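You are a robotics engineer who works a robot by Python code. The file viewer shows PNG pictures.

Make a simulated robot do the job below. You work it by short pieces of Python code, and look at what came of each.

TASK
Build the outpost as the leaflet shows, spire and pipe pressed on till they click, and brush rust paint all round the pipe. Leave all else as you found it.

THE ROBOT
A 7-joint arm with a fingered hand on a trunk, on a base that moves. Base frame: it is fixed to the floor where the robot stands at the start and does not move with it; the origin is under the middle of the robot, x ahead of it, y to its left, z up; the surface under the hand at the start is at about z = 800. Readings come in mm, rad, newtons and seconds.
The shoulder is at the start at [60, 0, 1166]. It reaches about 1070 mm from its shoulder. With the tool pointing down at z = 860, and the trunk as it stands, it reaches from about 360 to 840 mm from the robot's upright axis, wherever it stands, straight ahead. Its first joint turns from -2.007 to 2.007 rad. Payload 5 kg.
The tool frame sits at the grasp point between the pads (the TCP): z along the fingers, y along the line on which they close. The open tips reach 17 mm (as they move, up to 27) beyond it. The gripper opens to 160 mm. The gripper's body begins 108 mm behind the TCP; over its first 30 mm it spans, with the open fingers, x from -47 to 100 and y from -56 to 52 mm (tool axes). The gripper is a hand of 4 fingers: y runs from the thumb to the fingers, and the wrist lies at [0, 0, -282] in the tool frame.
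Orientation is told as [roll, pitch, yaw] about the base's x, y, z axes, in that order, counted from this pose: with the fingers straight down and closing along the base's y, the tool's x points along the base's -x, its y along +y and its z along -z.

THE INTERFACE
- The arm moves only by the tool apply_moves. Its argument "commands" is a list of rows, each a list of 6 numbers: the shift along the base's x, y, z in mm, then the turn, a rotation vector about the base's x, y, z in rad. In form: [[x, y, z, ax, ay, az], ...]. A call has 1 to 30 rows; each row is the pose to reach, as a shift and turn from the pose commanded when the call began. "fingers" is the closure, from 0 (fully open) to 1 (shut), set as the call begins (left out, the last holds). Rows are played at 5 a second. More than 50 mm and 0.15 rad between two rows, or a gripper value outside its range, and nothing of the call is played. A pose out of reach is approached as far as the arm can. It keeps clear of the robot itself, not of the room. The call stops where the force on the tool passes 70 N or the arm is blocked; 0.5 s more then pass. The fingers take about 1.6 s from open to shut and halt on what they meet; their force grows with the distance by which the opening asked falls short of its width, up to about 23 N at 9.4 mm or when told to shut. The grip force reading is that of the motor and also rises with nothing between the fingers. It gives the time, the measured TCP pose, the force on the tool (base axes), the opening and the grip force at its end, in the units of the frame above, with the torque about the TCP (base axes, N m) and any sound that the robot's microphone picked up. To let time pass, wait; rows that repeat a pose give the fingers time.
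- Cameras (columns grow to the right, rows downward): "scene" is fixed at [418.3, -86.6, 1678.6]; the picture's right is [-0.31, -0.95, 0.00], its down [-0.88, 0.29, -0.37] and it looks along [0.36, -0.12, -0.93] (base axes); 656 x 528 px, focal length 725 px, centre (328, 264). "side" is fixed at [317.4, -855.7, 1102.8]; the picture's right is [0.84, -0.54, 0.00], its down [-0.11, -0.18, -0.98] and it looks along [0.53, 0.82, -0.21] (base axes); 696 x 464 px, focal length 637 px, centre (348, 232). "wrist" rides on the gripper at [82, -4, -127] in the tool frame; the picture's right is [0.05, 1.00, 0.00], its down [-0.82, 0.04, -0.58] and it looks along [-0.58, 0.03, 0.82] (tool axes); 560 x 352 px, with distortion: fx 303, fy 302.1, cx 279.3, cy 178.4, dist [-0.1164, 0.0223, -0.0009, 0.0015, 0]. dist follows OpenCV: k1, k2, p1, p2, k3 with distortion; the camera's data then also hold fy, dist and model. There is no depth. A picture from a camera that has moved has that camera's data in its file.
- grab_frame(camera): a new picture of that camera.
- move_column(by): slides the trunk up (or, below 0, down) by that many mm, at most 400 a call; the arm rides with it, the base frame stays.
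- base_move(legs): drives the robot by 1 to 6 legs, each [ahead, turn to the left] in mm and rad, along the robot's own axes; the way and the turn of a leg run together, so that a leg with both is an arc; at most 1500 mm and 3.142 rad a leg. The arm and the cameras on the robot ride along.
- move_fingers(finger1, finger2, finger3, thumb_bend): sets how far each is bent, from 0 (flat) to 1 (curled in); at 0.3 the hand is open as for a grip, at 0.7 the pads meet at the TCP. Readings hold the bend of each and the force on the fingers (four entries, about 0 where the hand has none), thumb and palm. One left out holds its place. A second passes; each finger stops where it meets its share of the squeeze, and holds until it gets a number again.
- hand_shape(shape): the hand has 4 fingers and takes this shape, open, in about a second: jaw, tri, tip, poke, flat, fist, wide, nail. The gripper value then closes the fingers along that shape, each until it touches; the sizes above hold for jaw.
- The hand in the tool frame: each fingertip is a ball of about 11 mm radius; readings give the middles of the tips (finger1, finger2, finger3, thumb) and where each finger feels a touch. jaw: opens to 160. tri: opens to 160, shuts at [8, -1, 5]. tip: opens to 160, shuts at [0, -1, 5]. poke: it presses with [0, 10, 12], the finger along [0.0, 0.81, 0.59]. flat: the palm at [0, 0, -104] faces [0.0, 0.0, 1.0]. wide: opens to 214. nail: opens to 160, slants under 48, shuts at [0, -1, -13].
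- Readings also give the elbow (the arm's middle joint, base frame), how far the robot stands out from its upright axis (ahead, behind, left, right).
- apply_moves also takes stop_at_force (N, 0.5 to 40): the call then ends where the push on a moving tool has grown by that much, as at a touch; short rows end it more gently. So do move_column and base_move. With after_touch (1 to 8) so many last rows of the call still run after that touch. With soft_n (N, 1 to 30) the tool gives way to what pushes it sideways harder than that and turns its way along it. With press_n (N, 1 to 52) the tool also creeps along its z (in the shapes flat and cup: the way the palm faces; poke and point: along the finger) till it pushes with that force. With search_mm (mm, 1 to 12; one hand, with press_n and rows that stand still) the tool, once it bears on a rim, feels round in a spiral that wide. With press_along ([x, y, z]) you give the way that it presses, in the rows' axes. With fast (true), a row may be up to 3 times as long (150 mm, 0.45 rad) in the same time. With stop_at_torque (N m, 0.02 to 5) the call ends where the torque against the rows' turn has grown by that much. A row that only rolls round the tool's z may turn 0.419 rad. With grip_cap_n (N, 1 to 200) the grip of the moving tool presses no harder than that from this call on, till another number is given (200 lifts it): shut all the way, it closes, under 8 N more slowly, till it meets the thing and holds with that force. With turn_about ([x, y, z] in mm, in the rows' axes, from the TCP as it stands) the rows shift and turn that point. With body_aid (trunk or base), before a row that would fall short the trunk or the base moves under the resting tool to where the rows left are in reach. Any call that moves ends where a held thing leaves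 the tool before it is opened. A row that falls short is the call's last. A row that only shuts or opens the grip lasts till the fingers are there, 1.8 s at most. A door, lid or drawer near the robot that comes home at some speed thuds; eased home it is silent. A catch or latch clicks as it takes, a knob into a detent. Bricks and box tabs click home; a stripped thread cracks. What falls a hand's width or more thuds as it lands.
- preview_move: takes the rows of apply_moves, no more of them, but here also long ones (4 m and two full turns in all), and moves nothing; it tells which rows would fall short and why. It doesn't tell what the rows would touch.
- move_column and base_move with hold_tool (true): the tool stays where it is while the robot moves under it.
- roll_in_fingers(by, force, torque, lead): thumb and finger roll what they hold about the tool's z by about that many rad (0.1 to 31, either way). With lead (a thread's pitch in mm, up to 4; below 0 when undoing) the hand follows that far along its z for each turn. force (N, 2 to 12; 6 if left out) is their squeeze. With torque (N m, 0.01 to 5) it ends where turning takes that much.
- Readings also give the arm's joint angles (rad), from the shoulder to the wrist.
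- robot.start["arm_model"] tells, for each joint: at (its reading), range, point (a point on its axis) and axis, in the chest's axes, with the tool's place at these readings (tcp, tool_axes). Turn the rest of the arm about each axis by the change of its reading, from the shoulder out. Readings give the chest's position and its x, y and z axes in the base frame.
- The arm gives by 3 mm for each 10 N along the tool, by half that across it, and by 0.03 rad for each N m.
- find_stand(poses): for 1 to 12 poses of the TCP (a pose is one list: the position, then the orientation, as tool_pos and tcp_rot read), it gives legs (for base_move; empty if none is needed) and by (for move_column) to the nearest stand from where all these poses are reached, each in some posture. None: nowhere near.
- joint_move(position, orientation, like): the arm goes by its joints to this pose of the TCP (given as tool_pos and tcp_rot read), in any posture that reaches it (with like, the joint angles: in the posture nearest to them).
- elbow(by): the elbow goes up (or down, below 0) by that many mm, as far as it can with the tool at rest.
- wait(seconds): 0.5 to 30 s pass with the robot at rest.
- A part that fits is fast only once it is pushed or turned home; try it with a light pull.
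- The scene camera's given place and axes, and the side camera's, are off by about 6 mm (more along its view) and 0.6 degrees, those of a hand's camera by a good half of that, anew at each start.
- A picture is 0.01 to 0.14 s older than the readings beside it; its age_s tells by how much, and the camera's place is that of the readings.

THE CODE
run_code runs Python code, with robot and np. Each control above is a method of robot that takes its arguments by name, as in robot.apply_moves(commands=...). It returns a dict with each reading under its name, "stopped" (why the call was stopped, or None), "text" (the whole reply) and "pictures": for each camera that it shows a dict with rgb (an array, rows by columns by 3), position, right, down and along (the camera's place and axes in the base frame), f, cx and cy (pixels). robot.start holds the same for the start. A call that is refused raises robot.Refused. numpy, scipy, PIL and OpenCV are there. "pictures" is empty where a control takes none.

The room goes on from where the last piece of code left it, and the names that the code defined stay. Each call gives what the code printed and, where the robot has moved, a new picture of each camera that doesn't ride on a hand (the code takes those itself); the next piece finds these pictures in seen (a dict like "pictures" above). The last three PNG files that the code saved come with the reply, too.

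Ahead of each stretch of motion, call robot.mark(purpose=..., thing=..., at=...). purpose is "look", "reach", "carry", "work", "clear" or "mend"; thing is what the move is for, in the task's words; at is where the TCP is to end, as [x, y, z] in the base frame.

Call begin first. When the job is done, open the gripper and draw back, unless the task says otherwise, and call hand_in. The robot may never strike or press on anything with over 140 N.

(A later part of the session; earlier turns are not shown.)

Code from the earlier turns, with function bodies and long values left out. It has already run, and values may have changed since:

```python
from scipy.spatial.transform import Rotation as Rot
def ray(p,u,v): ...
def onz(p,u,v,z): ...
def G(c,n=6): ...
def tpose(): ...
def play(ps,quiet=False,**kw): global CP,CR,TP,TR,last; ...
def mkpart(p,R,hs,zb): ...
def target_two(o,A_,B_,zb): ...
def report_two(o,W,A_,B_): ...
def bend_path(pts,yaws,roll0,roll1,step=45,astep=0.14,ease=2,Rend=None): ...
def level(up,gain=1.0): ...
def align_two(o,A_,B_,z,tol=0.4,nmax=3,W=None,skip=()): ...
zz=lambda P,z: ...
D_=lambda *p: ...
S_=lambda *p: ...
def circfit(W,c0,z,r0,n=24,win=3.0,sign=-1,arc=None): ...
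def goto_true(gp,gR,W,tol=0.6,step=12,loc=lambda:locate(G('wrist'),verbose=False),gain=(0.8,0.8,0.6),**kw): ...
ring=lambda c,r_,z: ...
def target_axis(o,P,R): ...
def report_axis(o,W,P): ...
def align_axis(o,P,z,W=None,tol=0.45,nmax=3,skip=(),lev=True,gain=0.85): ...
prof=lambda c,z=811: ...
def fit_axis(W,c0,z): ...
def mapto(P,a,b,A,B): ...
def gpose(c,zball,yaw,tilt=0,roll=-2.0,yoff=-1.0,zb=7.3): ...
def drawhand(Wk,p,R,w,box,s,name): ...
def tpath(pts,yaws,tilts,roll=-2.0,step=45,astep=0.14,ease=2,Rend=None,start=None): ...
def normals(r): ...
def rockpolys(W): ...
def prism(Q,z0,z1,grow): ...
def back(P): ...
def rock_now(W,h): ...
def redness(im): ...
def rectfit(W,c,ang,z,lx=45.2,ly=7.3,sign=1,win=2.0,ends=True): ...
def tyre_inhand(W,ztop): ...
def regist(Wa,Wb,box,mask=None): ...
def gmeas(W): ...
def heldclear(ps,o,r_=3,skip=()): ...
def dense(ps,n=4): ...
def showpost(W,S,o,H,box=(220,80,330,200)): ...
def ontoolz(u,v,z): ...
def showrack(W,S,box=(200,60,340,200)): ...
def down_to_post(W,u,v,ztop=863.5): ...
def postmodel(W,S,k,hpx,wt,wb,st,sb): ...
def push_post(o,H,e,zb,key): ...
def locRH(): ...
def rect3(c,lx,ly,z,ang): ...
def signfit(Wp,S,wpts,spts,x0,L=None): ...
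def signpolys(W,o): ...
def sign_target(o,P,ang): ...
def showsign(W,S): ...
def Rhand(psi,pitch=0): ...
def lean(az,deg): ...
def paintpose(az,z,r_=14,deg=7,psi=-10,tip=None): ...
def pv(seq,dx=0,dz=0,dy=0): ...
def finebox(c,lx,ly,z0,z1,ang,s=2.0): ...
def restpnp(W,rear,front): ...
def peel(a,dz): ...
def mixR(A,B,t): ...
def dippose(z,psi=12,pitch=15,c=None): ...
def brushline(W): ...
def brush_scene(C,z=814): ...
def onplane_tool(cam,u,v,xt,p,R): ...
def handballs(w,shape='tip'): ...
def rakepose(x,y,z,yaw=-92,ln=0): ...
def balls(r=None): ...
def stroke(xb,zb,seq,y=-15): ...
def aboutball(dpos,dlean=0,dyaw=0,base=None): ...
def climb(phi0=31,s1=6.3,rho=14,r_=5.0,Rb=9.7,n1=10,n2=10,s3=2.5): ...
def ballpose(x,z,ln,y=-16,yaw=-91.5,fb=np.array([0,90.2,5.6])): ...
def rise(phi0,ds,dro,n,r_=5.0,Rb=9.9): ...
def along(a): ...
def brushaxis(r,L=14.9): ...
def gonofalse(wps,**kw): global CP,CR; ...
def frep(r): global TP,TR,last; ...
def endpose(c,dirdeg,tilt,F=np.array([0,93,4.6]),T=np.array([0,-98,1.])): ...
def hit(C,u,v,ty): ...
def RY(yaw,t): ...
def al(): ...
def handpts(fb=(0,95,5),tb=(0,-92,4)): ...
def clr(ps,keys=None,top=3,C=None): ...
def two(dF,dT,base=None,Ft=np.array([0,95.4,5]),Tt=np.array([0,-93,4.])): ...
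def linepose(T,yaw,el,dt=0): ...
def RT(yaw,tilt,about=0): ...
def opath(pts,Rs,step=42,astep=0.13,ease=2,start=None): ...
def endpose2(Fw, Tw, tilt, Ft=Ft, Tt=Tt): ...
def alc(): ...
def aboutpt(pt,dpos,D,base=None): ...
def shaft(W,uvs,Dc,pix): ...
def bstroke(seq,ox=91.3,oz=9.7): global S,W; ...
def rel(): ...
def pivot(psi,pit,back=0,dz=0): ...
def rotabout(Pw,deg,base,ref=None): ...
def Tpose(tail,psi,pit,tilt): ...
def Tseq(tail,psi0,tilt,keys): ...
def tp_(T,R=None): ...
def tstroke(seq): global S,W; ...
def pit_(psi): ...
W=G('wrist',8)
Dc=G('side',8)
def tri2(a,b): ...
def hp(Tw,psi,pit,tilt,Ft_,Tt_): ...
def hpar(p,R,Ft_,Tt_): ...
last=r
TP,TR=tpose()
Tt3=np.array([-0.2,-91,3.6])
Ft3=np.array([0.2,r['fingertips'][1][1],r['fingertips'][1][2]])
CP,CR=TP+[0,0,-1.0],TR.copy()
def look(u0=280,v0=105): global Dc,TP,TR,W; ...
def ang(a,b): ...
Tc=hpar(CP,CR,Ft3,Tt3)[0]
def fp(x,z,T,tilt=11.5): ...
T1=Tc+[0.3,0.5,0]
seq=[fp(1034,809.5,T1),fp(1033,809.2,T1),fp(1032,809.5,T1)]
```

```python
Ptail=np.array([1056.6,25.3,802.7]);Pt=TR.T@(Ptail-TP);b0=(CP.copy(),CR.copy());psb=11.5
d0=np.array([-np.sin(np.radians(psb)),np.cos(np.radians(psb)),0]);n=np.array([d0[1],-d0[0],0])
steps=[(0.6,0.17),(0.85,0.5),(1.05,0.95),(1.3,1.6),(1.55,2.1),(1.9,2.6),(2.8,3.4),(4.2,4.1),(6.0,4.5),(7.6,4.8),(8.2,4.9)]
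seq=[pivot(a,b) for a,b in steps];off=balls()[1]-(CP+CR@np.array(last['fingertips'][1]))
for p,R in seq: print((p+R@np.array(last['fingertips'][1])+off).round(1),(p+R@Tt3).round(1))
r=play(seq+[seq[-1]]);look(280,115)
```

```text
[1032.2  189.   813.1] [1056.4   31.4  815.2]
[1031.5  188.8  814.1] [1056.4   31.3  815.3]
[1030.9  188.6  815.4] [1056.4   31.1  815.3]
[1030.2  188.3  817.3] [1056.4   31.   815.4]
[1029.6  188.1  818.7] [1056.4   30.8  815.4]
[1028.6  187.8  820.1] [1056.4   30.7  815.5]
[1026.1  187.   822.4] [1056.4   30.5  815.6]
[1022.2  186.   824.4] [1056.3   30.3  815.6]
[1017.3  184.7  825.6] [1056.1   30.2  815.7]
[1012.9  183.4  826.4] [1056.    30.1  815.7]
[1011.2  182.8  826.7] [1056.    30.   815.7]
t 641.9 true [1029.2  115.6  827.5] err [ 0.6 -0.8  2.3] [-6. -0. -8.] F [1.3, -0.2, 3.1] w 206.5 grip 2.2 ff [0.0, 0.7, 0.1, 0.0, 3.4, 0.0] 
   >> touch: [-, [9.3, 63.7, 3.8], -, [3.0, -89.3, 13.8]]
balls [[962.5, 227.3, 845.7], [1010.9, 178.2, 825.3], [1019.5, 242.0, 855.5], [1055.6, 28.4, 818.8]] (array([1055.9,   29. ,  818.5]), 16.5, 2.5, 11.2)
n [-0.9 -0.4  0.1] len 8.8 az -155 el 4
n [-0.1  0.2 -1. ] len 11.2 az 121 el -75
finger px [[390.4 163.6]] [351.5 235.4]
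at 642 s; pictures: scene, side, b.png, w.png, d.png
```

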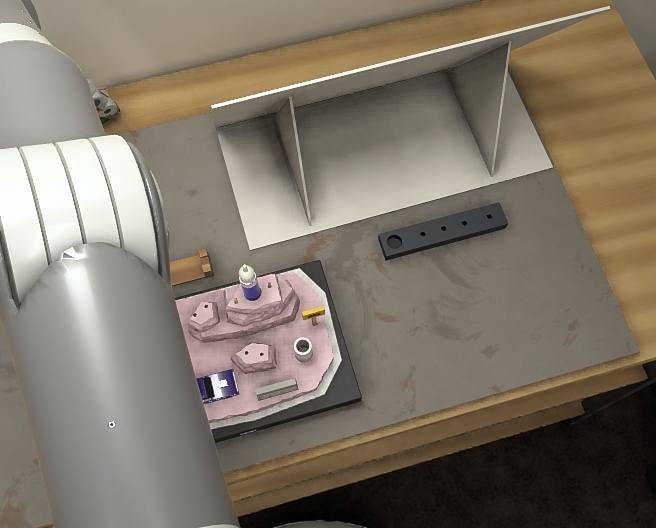

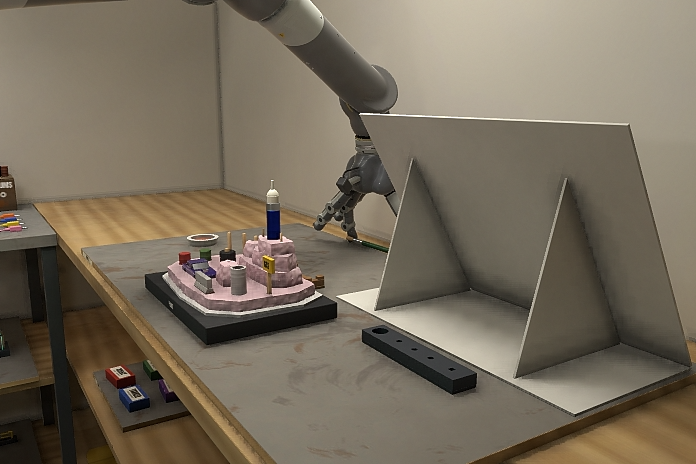

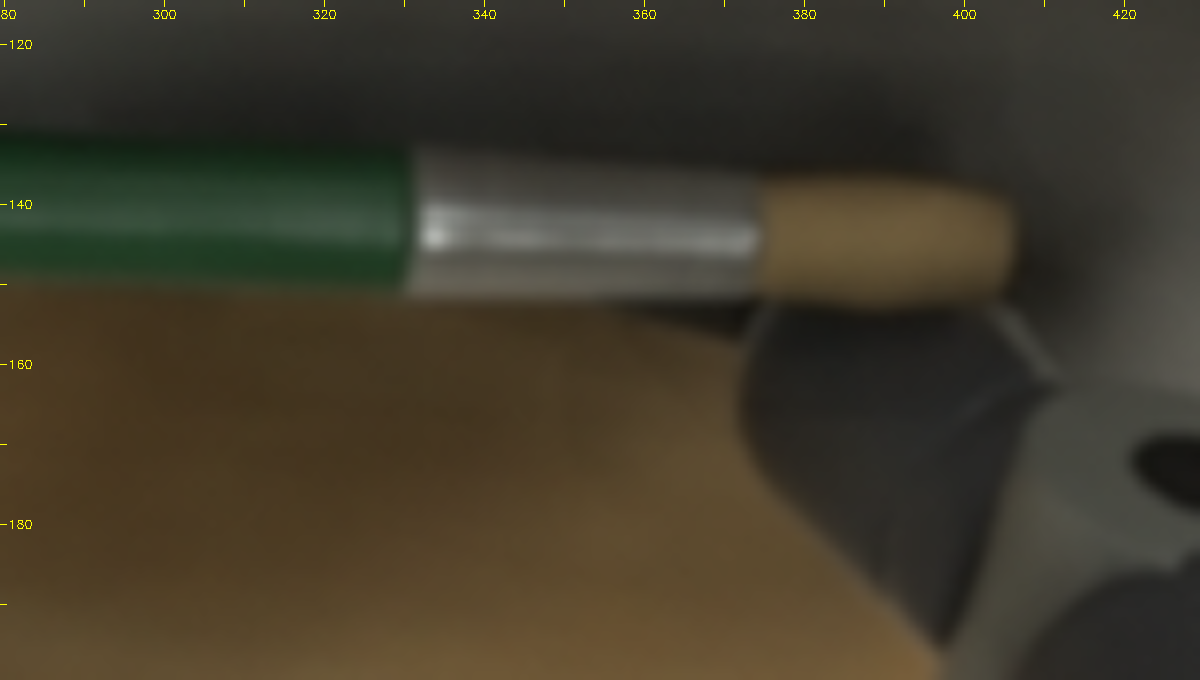

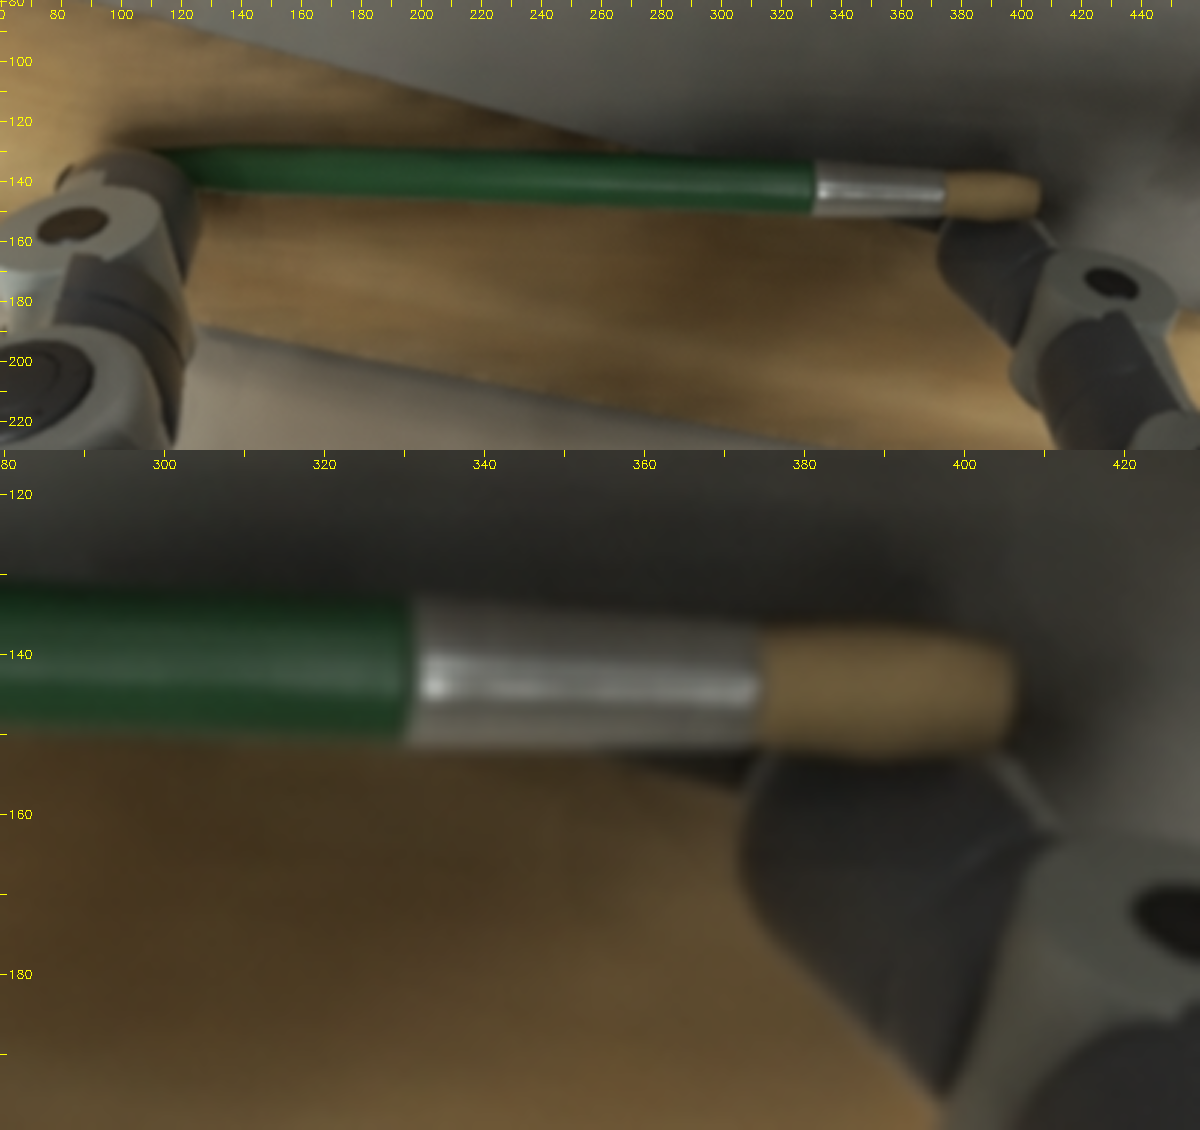

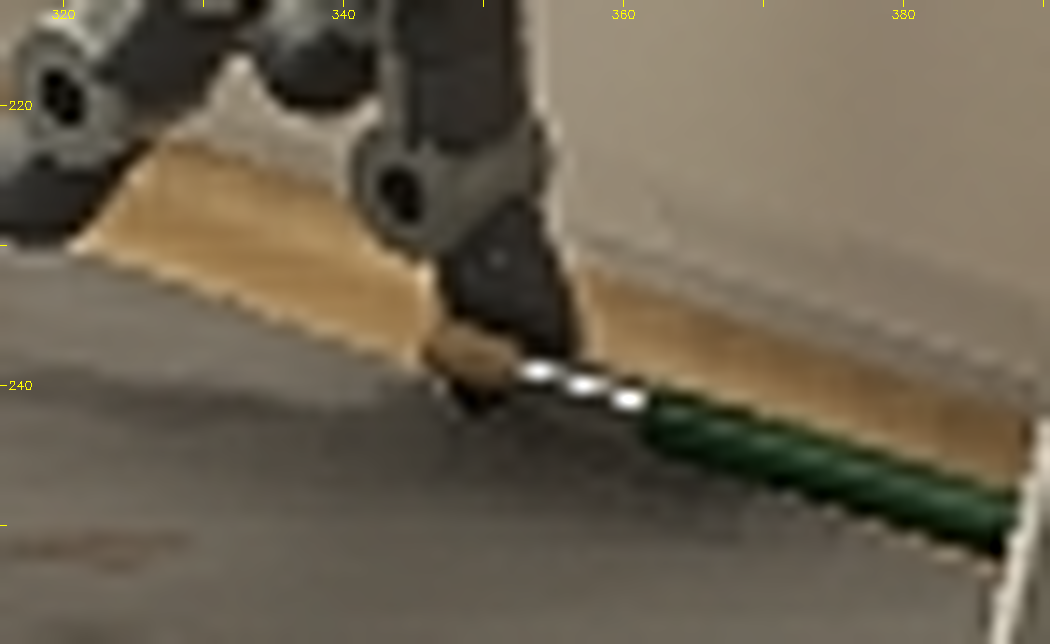

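```python
for z in (824,826,828): print(z,onz(W,406,144.5,z).round(1))
print('s26',onz(W,140,135,807).round(1))
Ptail=np.array([1056.3,23.8,802.7]);Pt=TR.T@(Ptail-TP);b0=(CP.copy(),CR.copy());psb=21.0
d0=np.array([-np.sin(np.radians(psb)),np.cos(np.radians(psb)),0]);n=np.array([d0[1],-d0[0],0])
th=lambda ps,phi=20.7: np.degrees(np.arctan(np.tan(np.radians(phi))*np.sin(np.radians(ps))))
pss=[22,24,27,30,33,36,39,41.5,43]
seq=[pivot(a-psb,th(a)-th(psb),back=-0.5*(a-psb)/22) for a in pss];off=balls()[1]-(CP+CR@np.array(last['fingertips'][1]))
ext=[pivot(a-psb,th(a)-th(psb)) for a in (50,55,60,65)]
for p,R in seq+ext: print((p+R@np.array(last['fingertips'][1])+off).round(1),(p+R@Tt3).round(1),(p-282*R[:,2]).round(0))
print(pv(seq+ext));clr(seq);clr(ext[:3])
r=play(seq+[seq[-1]]);look(280,115)
```

```text
824 [997.4 179.2 824. ]
826 [996.2 177.4 826. ]
828 [995.  175.7 828. ]
s26 [1047.1   46.4  807. ]
[1008.3  177.3  826.3] [1055.9   30.   815.8] [ 981.   80. 1102.]
[1003.1  175.2  828.2] [1055.8   29.8  815.8] [ 981.   74. 1103.]
[995.4 171.8 830.9] [1055.6   29.6  815.9] [ 980.   65. 1104.]
[988.  168.  833.6] [1055.5   29.4  816. ] [ 981.   57. 1105.]
[980.9 163.7 836.2] [1055.4   29.2  816. ] [ 982.   49. 1106.]
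[974.  159.1 838.7] [1055.3   29.   816.1] [ 984.   41. 1107.]
[967.3 154.2 841. ] [1055.2   28.7  816.1] [ 986.   34. 1108.]
[962.  149.8 842.9] [1055.1   28.6  816.2] [ 988.   28. 1108.]
[959.  147.1 844. ] [1055.    28.5  816.2] [ 989.   25. 1109.]
[946.1 133.  848.6] [1055.4   27.7  816.3] [ 997.   10. 1110.]
[937.8 122.4 851.4] [1055.4   27.4  816.3] [1003.    2. 1110.]
[930.4 111.2 853.9] [1055.4   27.2  816.3] [1010.   -5. 1111.]
[924.   99.4 856. ] [1055.4   27.   816.4] [1017.  -11. 1111.]
every row is in reach
clear [('wall', 24.8), ('stand', 94.4), ('rest', 139.5)]
clear [('wall', 28.9), ('stand', 60.3), ('rest', 93.7)]
t 643.7 true [1010.7  105.9  835.9] err [ 1.4 -0.2  3.6] [-27. -24. -90.] F [0.0, -1.0, 1.3] w 205.3 grip 1.0 ff [0.0, 0.1, 0.0, 0.0, 1.5, 0.0] STOP stopped in row 7: the held thing left the tool; the commanded pose is 
   >> touch: [-, -, -, [3.0, -89.1, 14.7]]
balls [[920.8, 198.1, 862.8], [977.7, 165.9, 838.2], [973.3, 224.9, 872.4], [1055.9, 28.3, 820.1]] (array([1056.2,   28.6,  820.7]), 29.8, 6.5, 11.2)
n [-0.2  0.2 -0.9] len 11.1 az 129 el -71
finger px [[395.2 164.4]] [340.9 232.2]
at 644 s; pictures: scene, side, b.png, w.png, d.png
```

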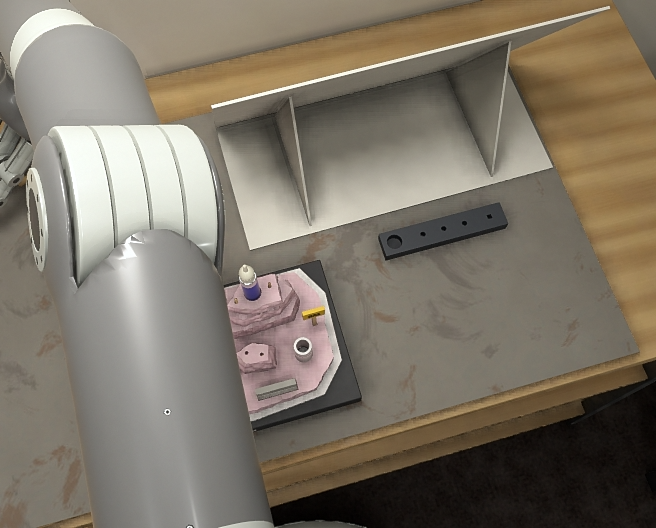

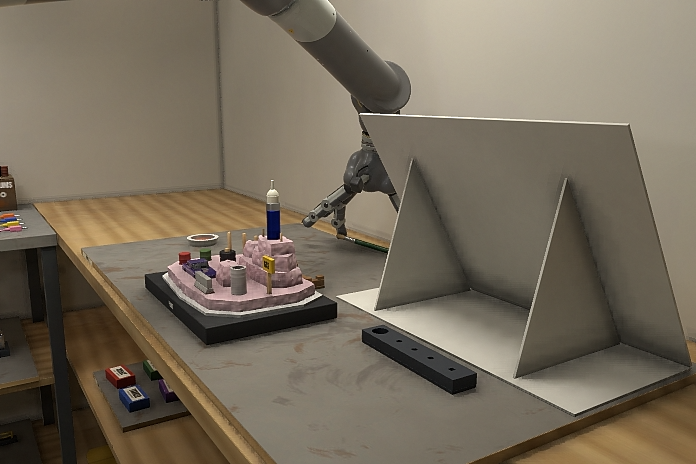

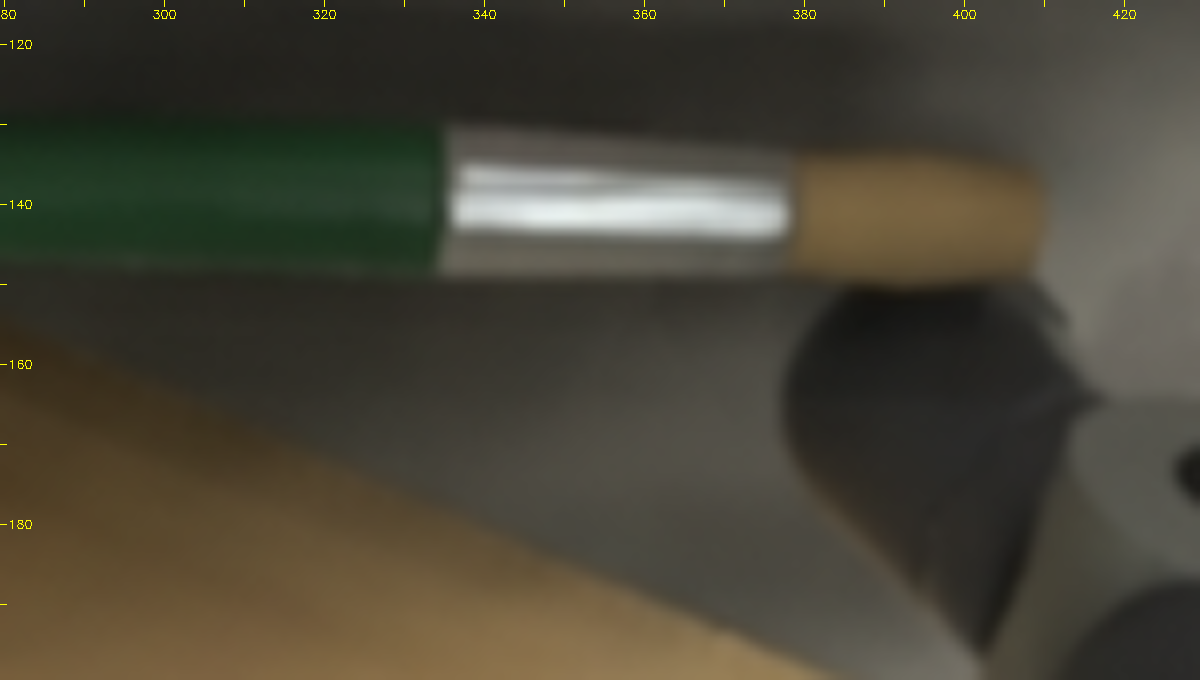

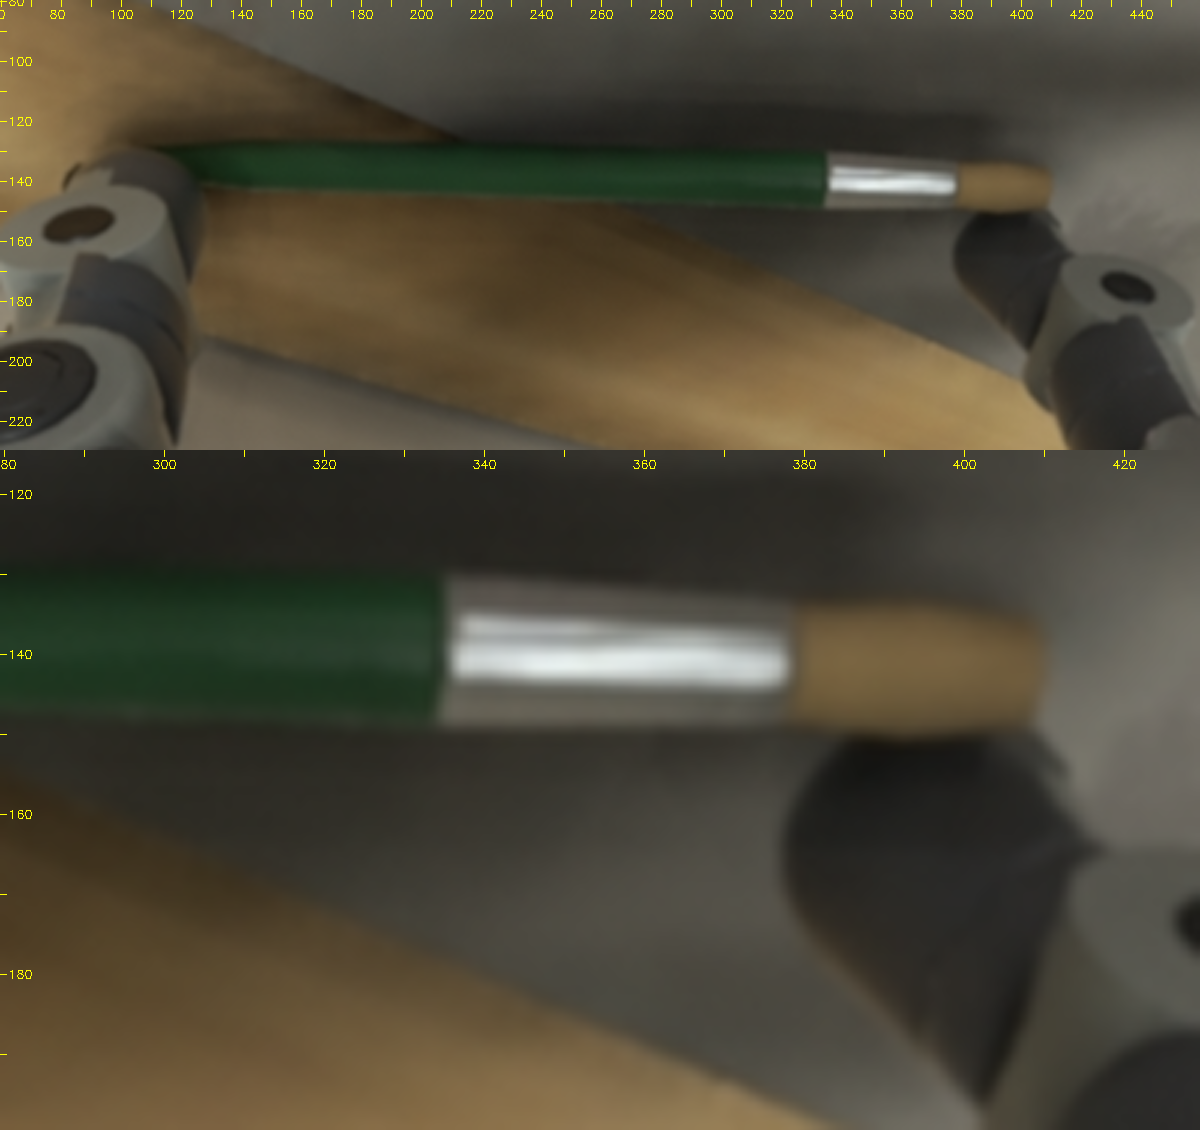

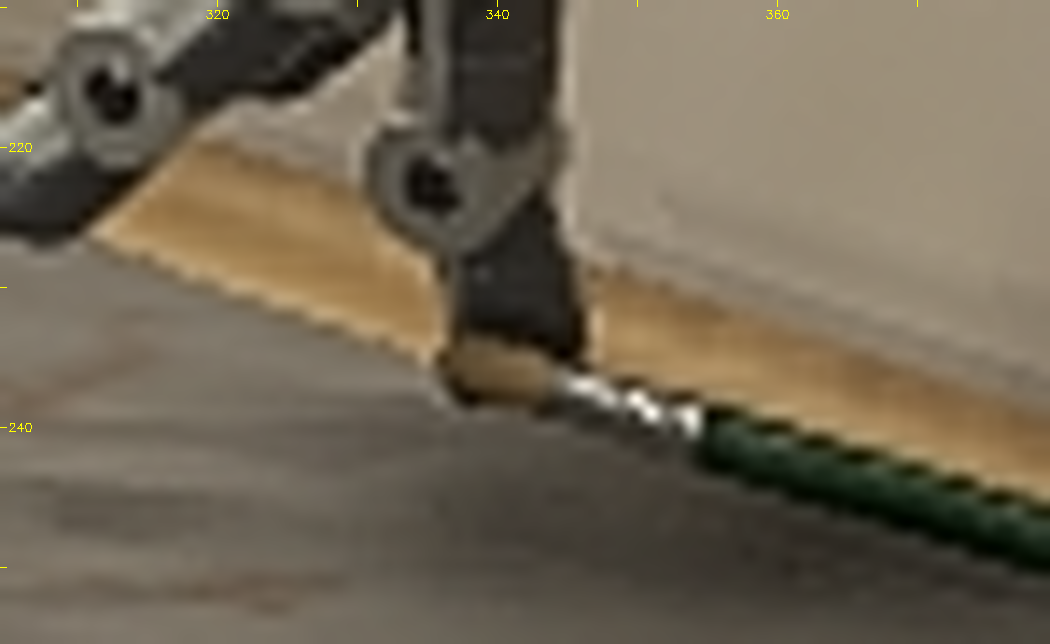

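```python
TP,TR=tpose();print(TP,balls().round(1).tolist())
for z in (830,833,836): print(z,onz(W,410,141.5,z).round(1))
print('s26',[onz(W,140,134,z).round(1) for z in (807,808.5)])
print(shaft(W,[(140,134),(410,141.5)],Dc,[(336,235.3),(354.5,240.7),(378,247)]))
for uv in [(130,92),(200,122),(290,157),(370,193)]: print(uv,onz(W,*uv,812).round(1))
```

```text
[1010.7  106.1  835.9] [[920.8, 198.1, 862.8], [977.7, 165.9, 838.2], [973.3, 224.9, 872.4], [1055.9, 28.3, 820.1]]
830 [965.2 169.1 830. ]
833 [964.2 165.8 833. ]
836 [963.1 162.4 836. ]
s26 [array([1045.6,   44.2,  807. ]), array([1044.3,   44.1,  808.5])]
[[ 964.5  163.1  834. ]
 [ 986.4  131.5  826.5]
 [1012.9   91.2  818.5]]
(130, 92) [1017.8   32.6  812. ]
(200, 122) [1019.    69.8  812. ]
(290, 157) [1018.2  127.9  812. ]
(370, 193) [1020.9  202.5  812. ]
at 644 s; pictures: none, as the robot has not moved
```

```python
CP,CR=TP+[0,0,-0.9],TR.copy()
Ptail=np.array([1056.9,26.0,803.3]);Pt=TR.T@(Ptail-TP);b0=(CP.copy(),CR.copy());psb=34.2
d0=np.array([-np.sin(np.radians(psb)),np.cos(np.radians(psb)),0]);n=np.array([d0[1],-d0[0],0])
pss=[34.4,35.5,38,41,44,47,50,53,55.3,56.6,57]
seq=[pivot(a-psb,th(a,19)-th(psb,19)-0.5*min(1,(i+1)/2),back=-0.4-1.0*(a-psb)/23,dz=-1.3*min(1,(i+1)/2)) for i,a in enumerate(pss)];off=balls()[1]-(CP+CR@np.array(last['fingertips'][1]))
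for p,R in seq[::2]: print((p+R@np.array(last['fingertips'][1])+off).round(1),(p+R@Tt3).round(1))
r=play(seq+[seq[-1]]);look(280,115)
```

```text
[976.9 166.1 837. ] [1055.9   29.   819.2]
[968.4 160.6 838.3] [1055.7   28.9  818.5]
[955.3 150.1 842.4] [1055.6   28.6  818.6]
[943.5 138.3 846.1] [1055.4   28.4  818.6]
[934.1 127.  848.9] [1055.3   28.2  818.7]
[931.3 123.2 849.7] [1055.2   28.1  818.7]
t 646.4 true [986.1  80.7 843.3] err [ 1.5 -0.4  2.2] [ -3.  -0. -10.] F [0.3, 0.2, 1.7] w 205.2 grip 0.4 ff [0.0, 0.1, 0.0, 0.0, 2.2, 0.0] 
   >> touch: [-, -, -, [1.7, -88.6, 15.0]]
balls [[870.2, 130.5, 880.2], [933.2, 123.3, 850.9], [909.3, 174.7, 889.1], [1056.0, 26.6, 820.4]] (array([1056.2,   27. ,  821. ]), 52.0, 11.0, 10.7)
n [-0.3  0.3 -0.9] len 11.3 az 134 el -65
finger px [[395.2 164.4]] [333.2 232.2]
at 647 s; pictures: scene, side, b.png, w.png, d.png
```

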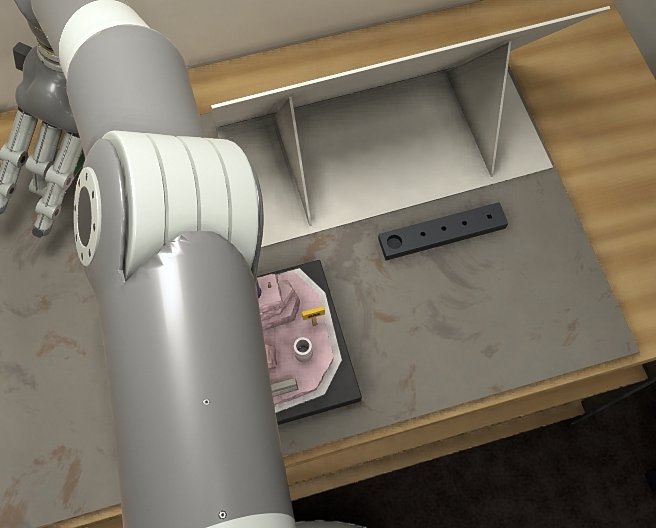

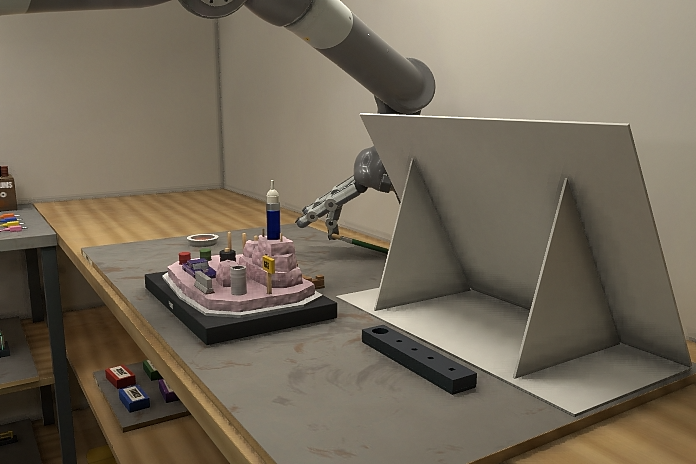

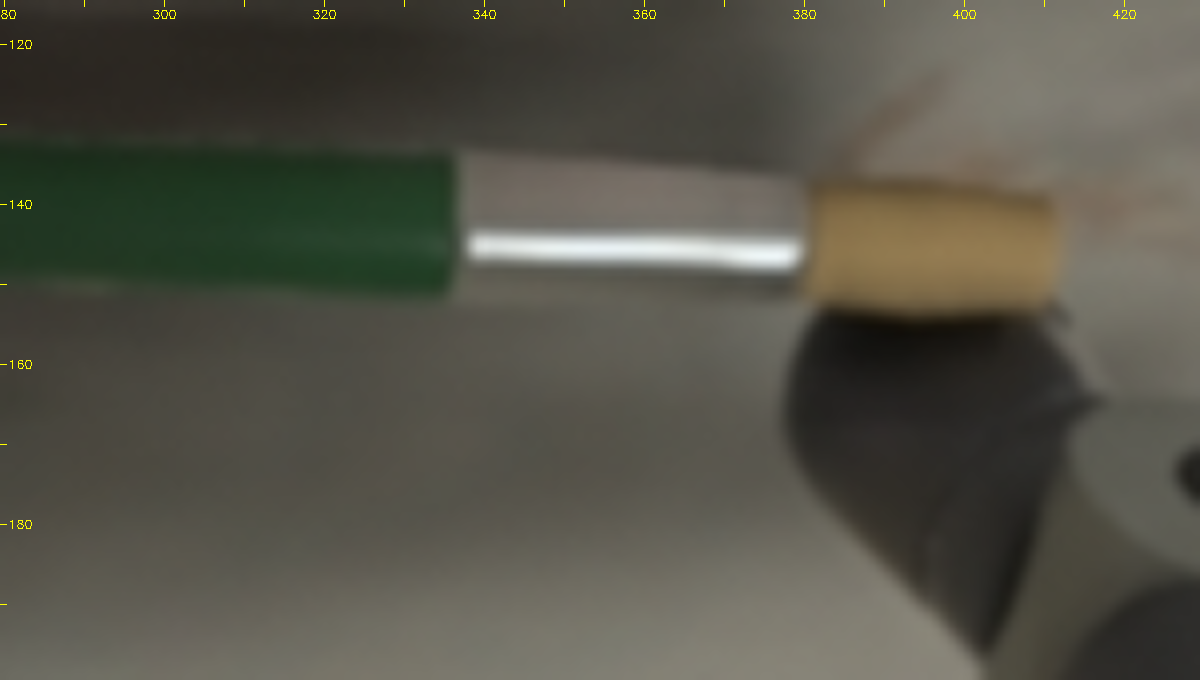

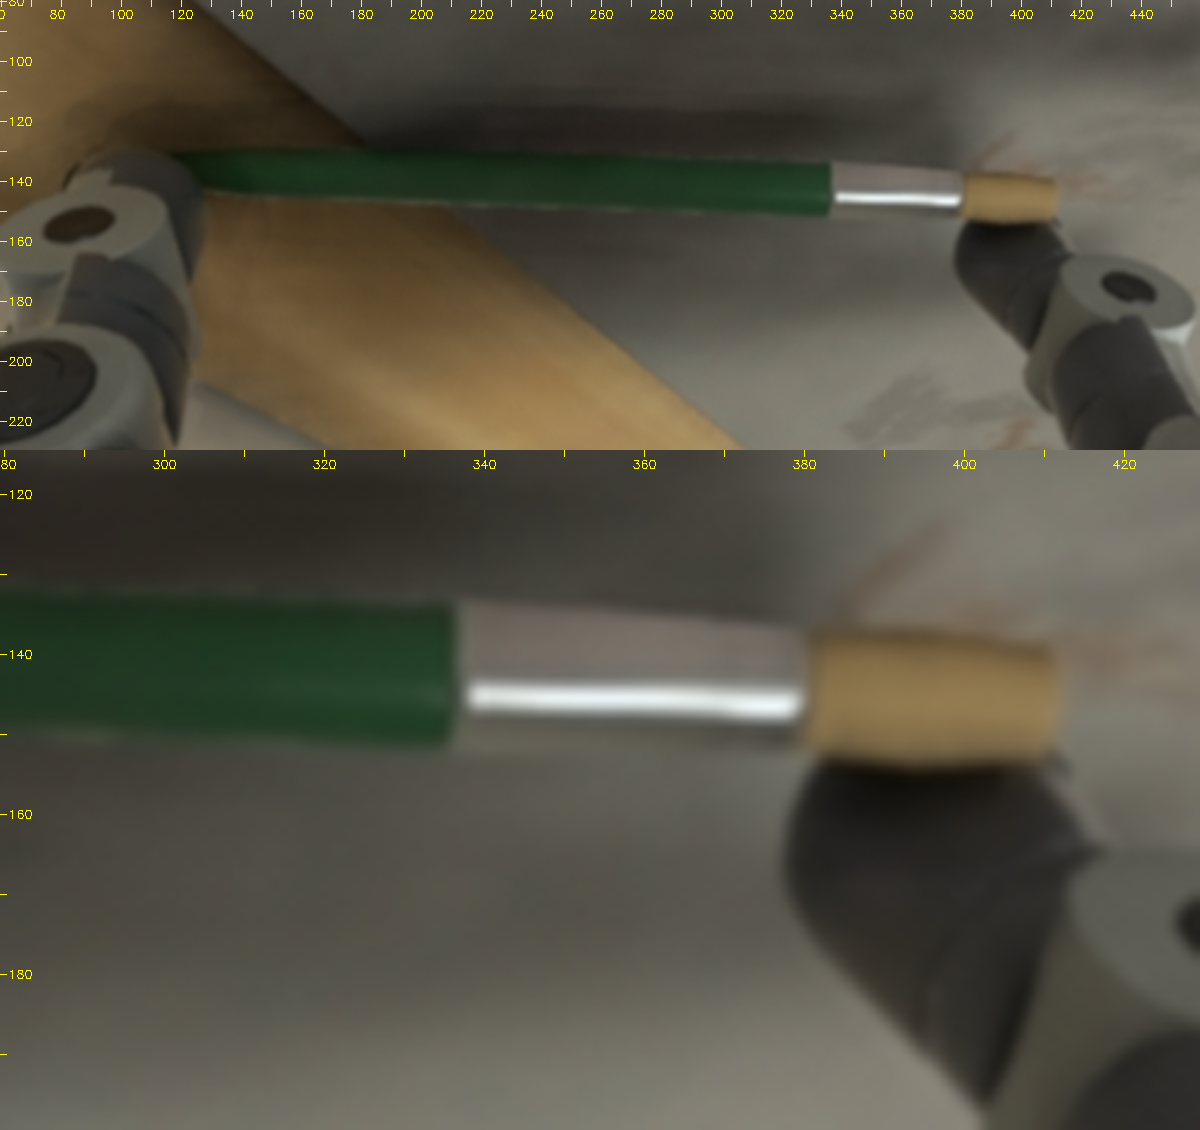

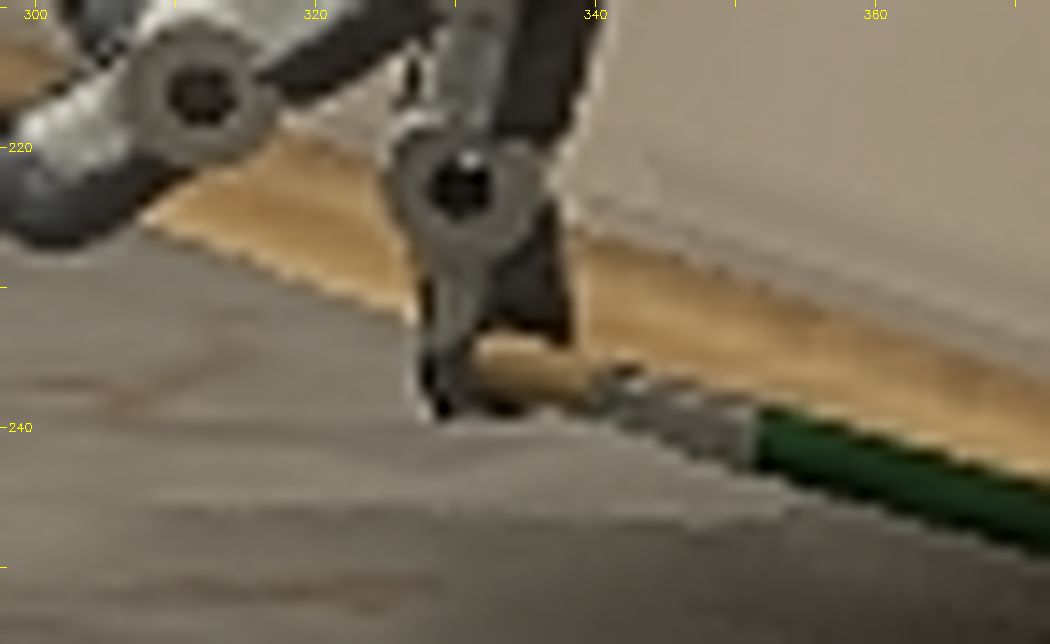

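```python
A=shaft(W,[(140,136),(412,145.5)],Dc,[(331.5,235),(351.5,240.5),(371,246)]);print(A)
for z in (847,850): print(z,onz(W,412,145.5,z).round(1))
print('s26',[onz(W,140,136,z).round(1) for z in (808,810)],'cross',onz(W,190,137.7,816).round(1),[onz(W,*uv,812).round(1) for uv in [(150,102),(250,181)]])
psb=56.5;d0=np.array([-np.sin(np.radians(psb)),np.cos(np.radians(psb)),0]);n=np.array([d0[1],-d0[0],0])
Pe=np.array([1018.3,51.0,812]);Pt=TR.T@(Pe-TP);b0=(CP.copy(),CR.copy());Fn=np.array(last['fingertips'][1]);off=balls()[1]-(CP+CR@Fn)
seq=[pivot(0,a,dz=b) for a,b in [(-0.4,0.9),(-1.3,1.6),(-3,2.0),(-5.2,2.0),(-7.4,2.0),(-9.6,2.0),(-11.4,2.0),(-12.6,2.0),(-13.2,2.0)]]
b1=seq[-1]
for a in (-0.8,-1.6,-2.4): seq.append(aboutpt(Fn,[0,0,0],Rot.from_rotvec(np.radians(a)*n).as_matrix(),b1))
for p,R in seq: print((p+R@Fn+off).round(1),(p+R@Tt3).round(1),(p+R@np.array(last['fingertips'][0])).round(1))
print(pv(seq));clr(seq)
```

```text
[[924.6 115.8 848.1]
 [955.4  95.5 837.6]
 [985.6  75.9 827. ]]
847 [920.4 121.5 847. ]
850 [921.  117.5 850. ]
s26 [array([1041.4,   39.1,  808. ]), array([1040. ,   38.3,  810. ])] cross [1017.7   55.4  816. ] [array([1017.6,   27.4,  812. ]), array([1018.7,  111.2,  812. ])]
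[933.  123.5 851. ] [1055.2   28.2  819.9] [867.8 130.  877.9]
[932.5 123.8 850. ] [1055.1   28.2  821.3] [867.  130.5 875.9]
[931.6 124.4 847.1] [1054.8   28.4  823. ] [865.4 131.5 871.3]
[930.6 125.1 842.7] [1054.4   28.7  824.7] [863.6 132.7 864.7]
[929.8 125.6 838.3] [1054.    29.   826.4] [862.1 133.8 858. ]
[929.  126.1 833.9] [1053.5   29.3  828. ] [860.7 134.7 851.3]
[928.6 126.4 830.2] [1053.    29.6  829.4] [859.7 135.3 845.8]
[928.3 126.6 827.8] [1052.7   29.8  830.2] [859.2 135.7 842. ]
[928.2 126.7 826.5] [1052.5   29.9  830.7] [858.9 135.9 840.2]
[928.2 126.7 826.5] [1052.5   30.   832.9] [858.7 136.  839.3]
[928.2 126.7 826.5] [1052.3   30.   835.1] [858.5 136.1 838.5]
[928.2 126.7 826.5] [1052.2   30.1  837.3] [858.4 136.2 837.6]
every row is in reach
clear [('wall', 29.1), ('stand', 67.1), ('rest', 88.8)]
at 647 s; pictures: scene, side
```

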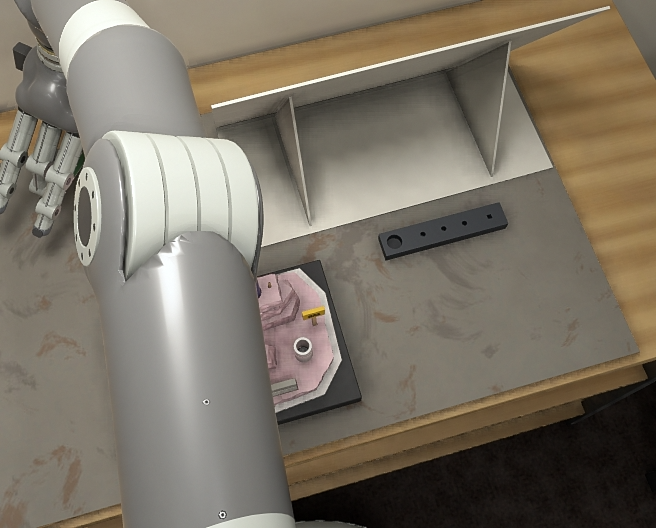

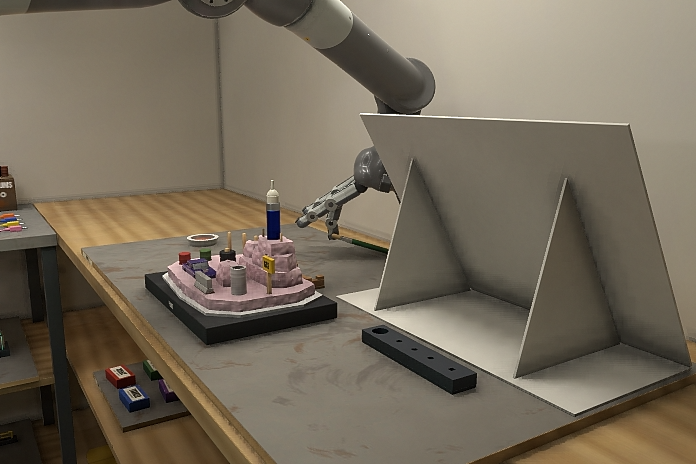

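```python
r=play(seq+[seq[-1]]);look(280,115)
S=G('scene',3)
```

```text
t 649.2 true [979.2  85.  835.1] err [-0.1  0.4 -0.1] [ 4.  3. -1.] F [0.3, 0.9, 1.3] w 204.6 grip 0.5 ff [0.0, 1.4, 0.1, 0.0, 0.0, 0.1] 
   >> touch: [-, [6.4, 72.6, 17.1], -, -]
balls [[858.4, 136.8, 838.0], [926.2, 127.1, 824.7], [894.8, 182.8, 848.8], [1051.1, 31.5, 835.5]] (array([1052.1,   30.4,  836.8]), 52.5, -4.2, 12.0)
n [-0.4 -0.1 -0.9] len 12.9 az -172 el -65
finger px [[395.2 164.4]] [329.1 246.1]
at 649 s; pictures: scene, side, b.png, w.png, d.png
```

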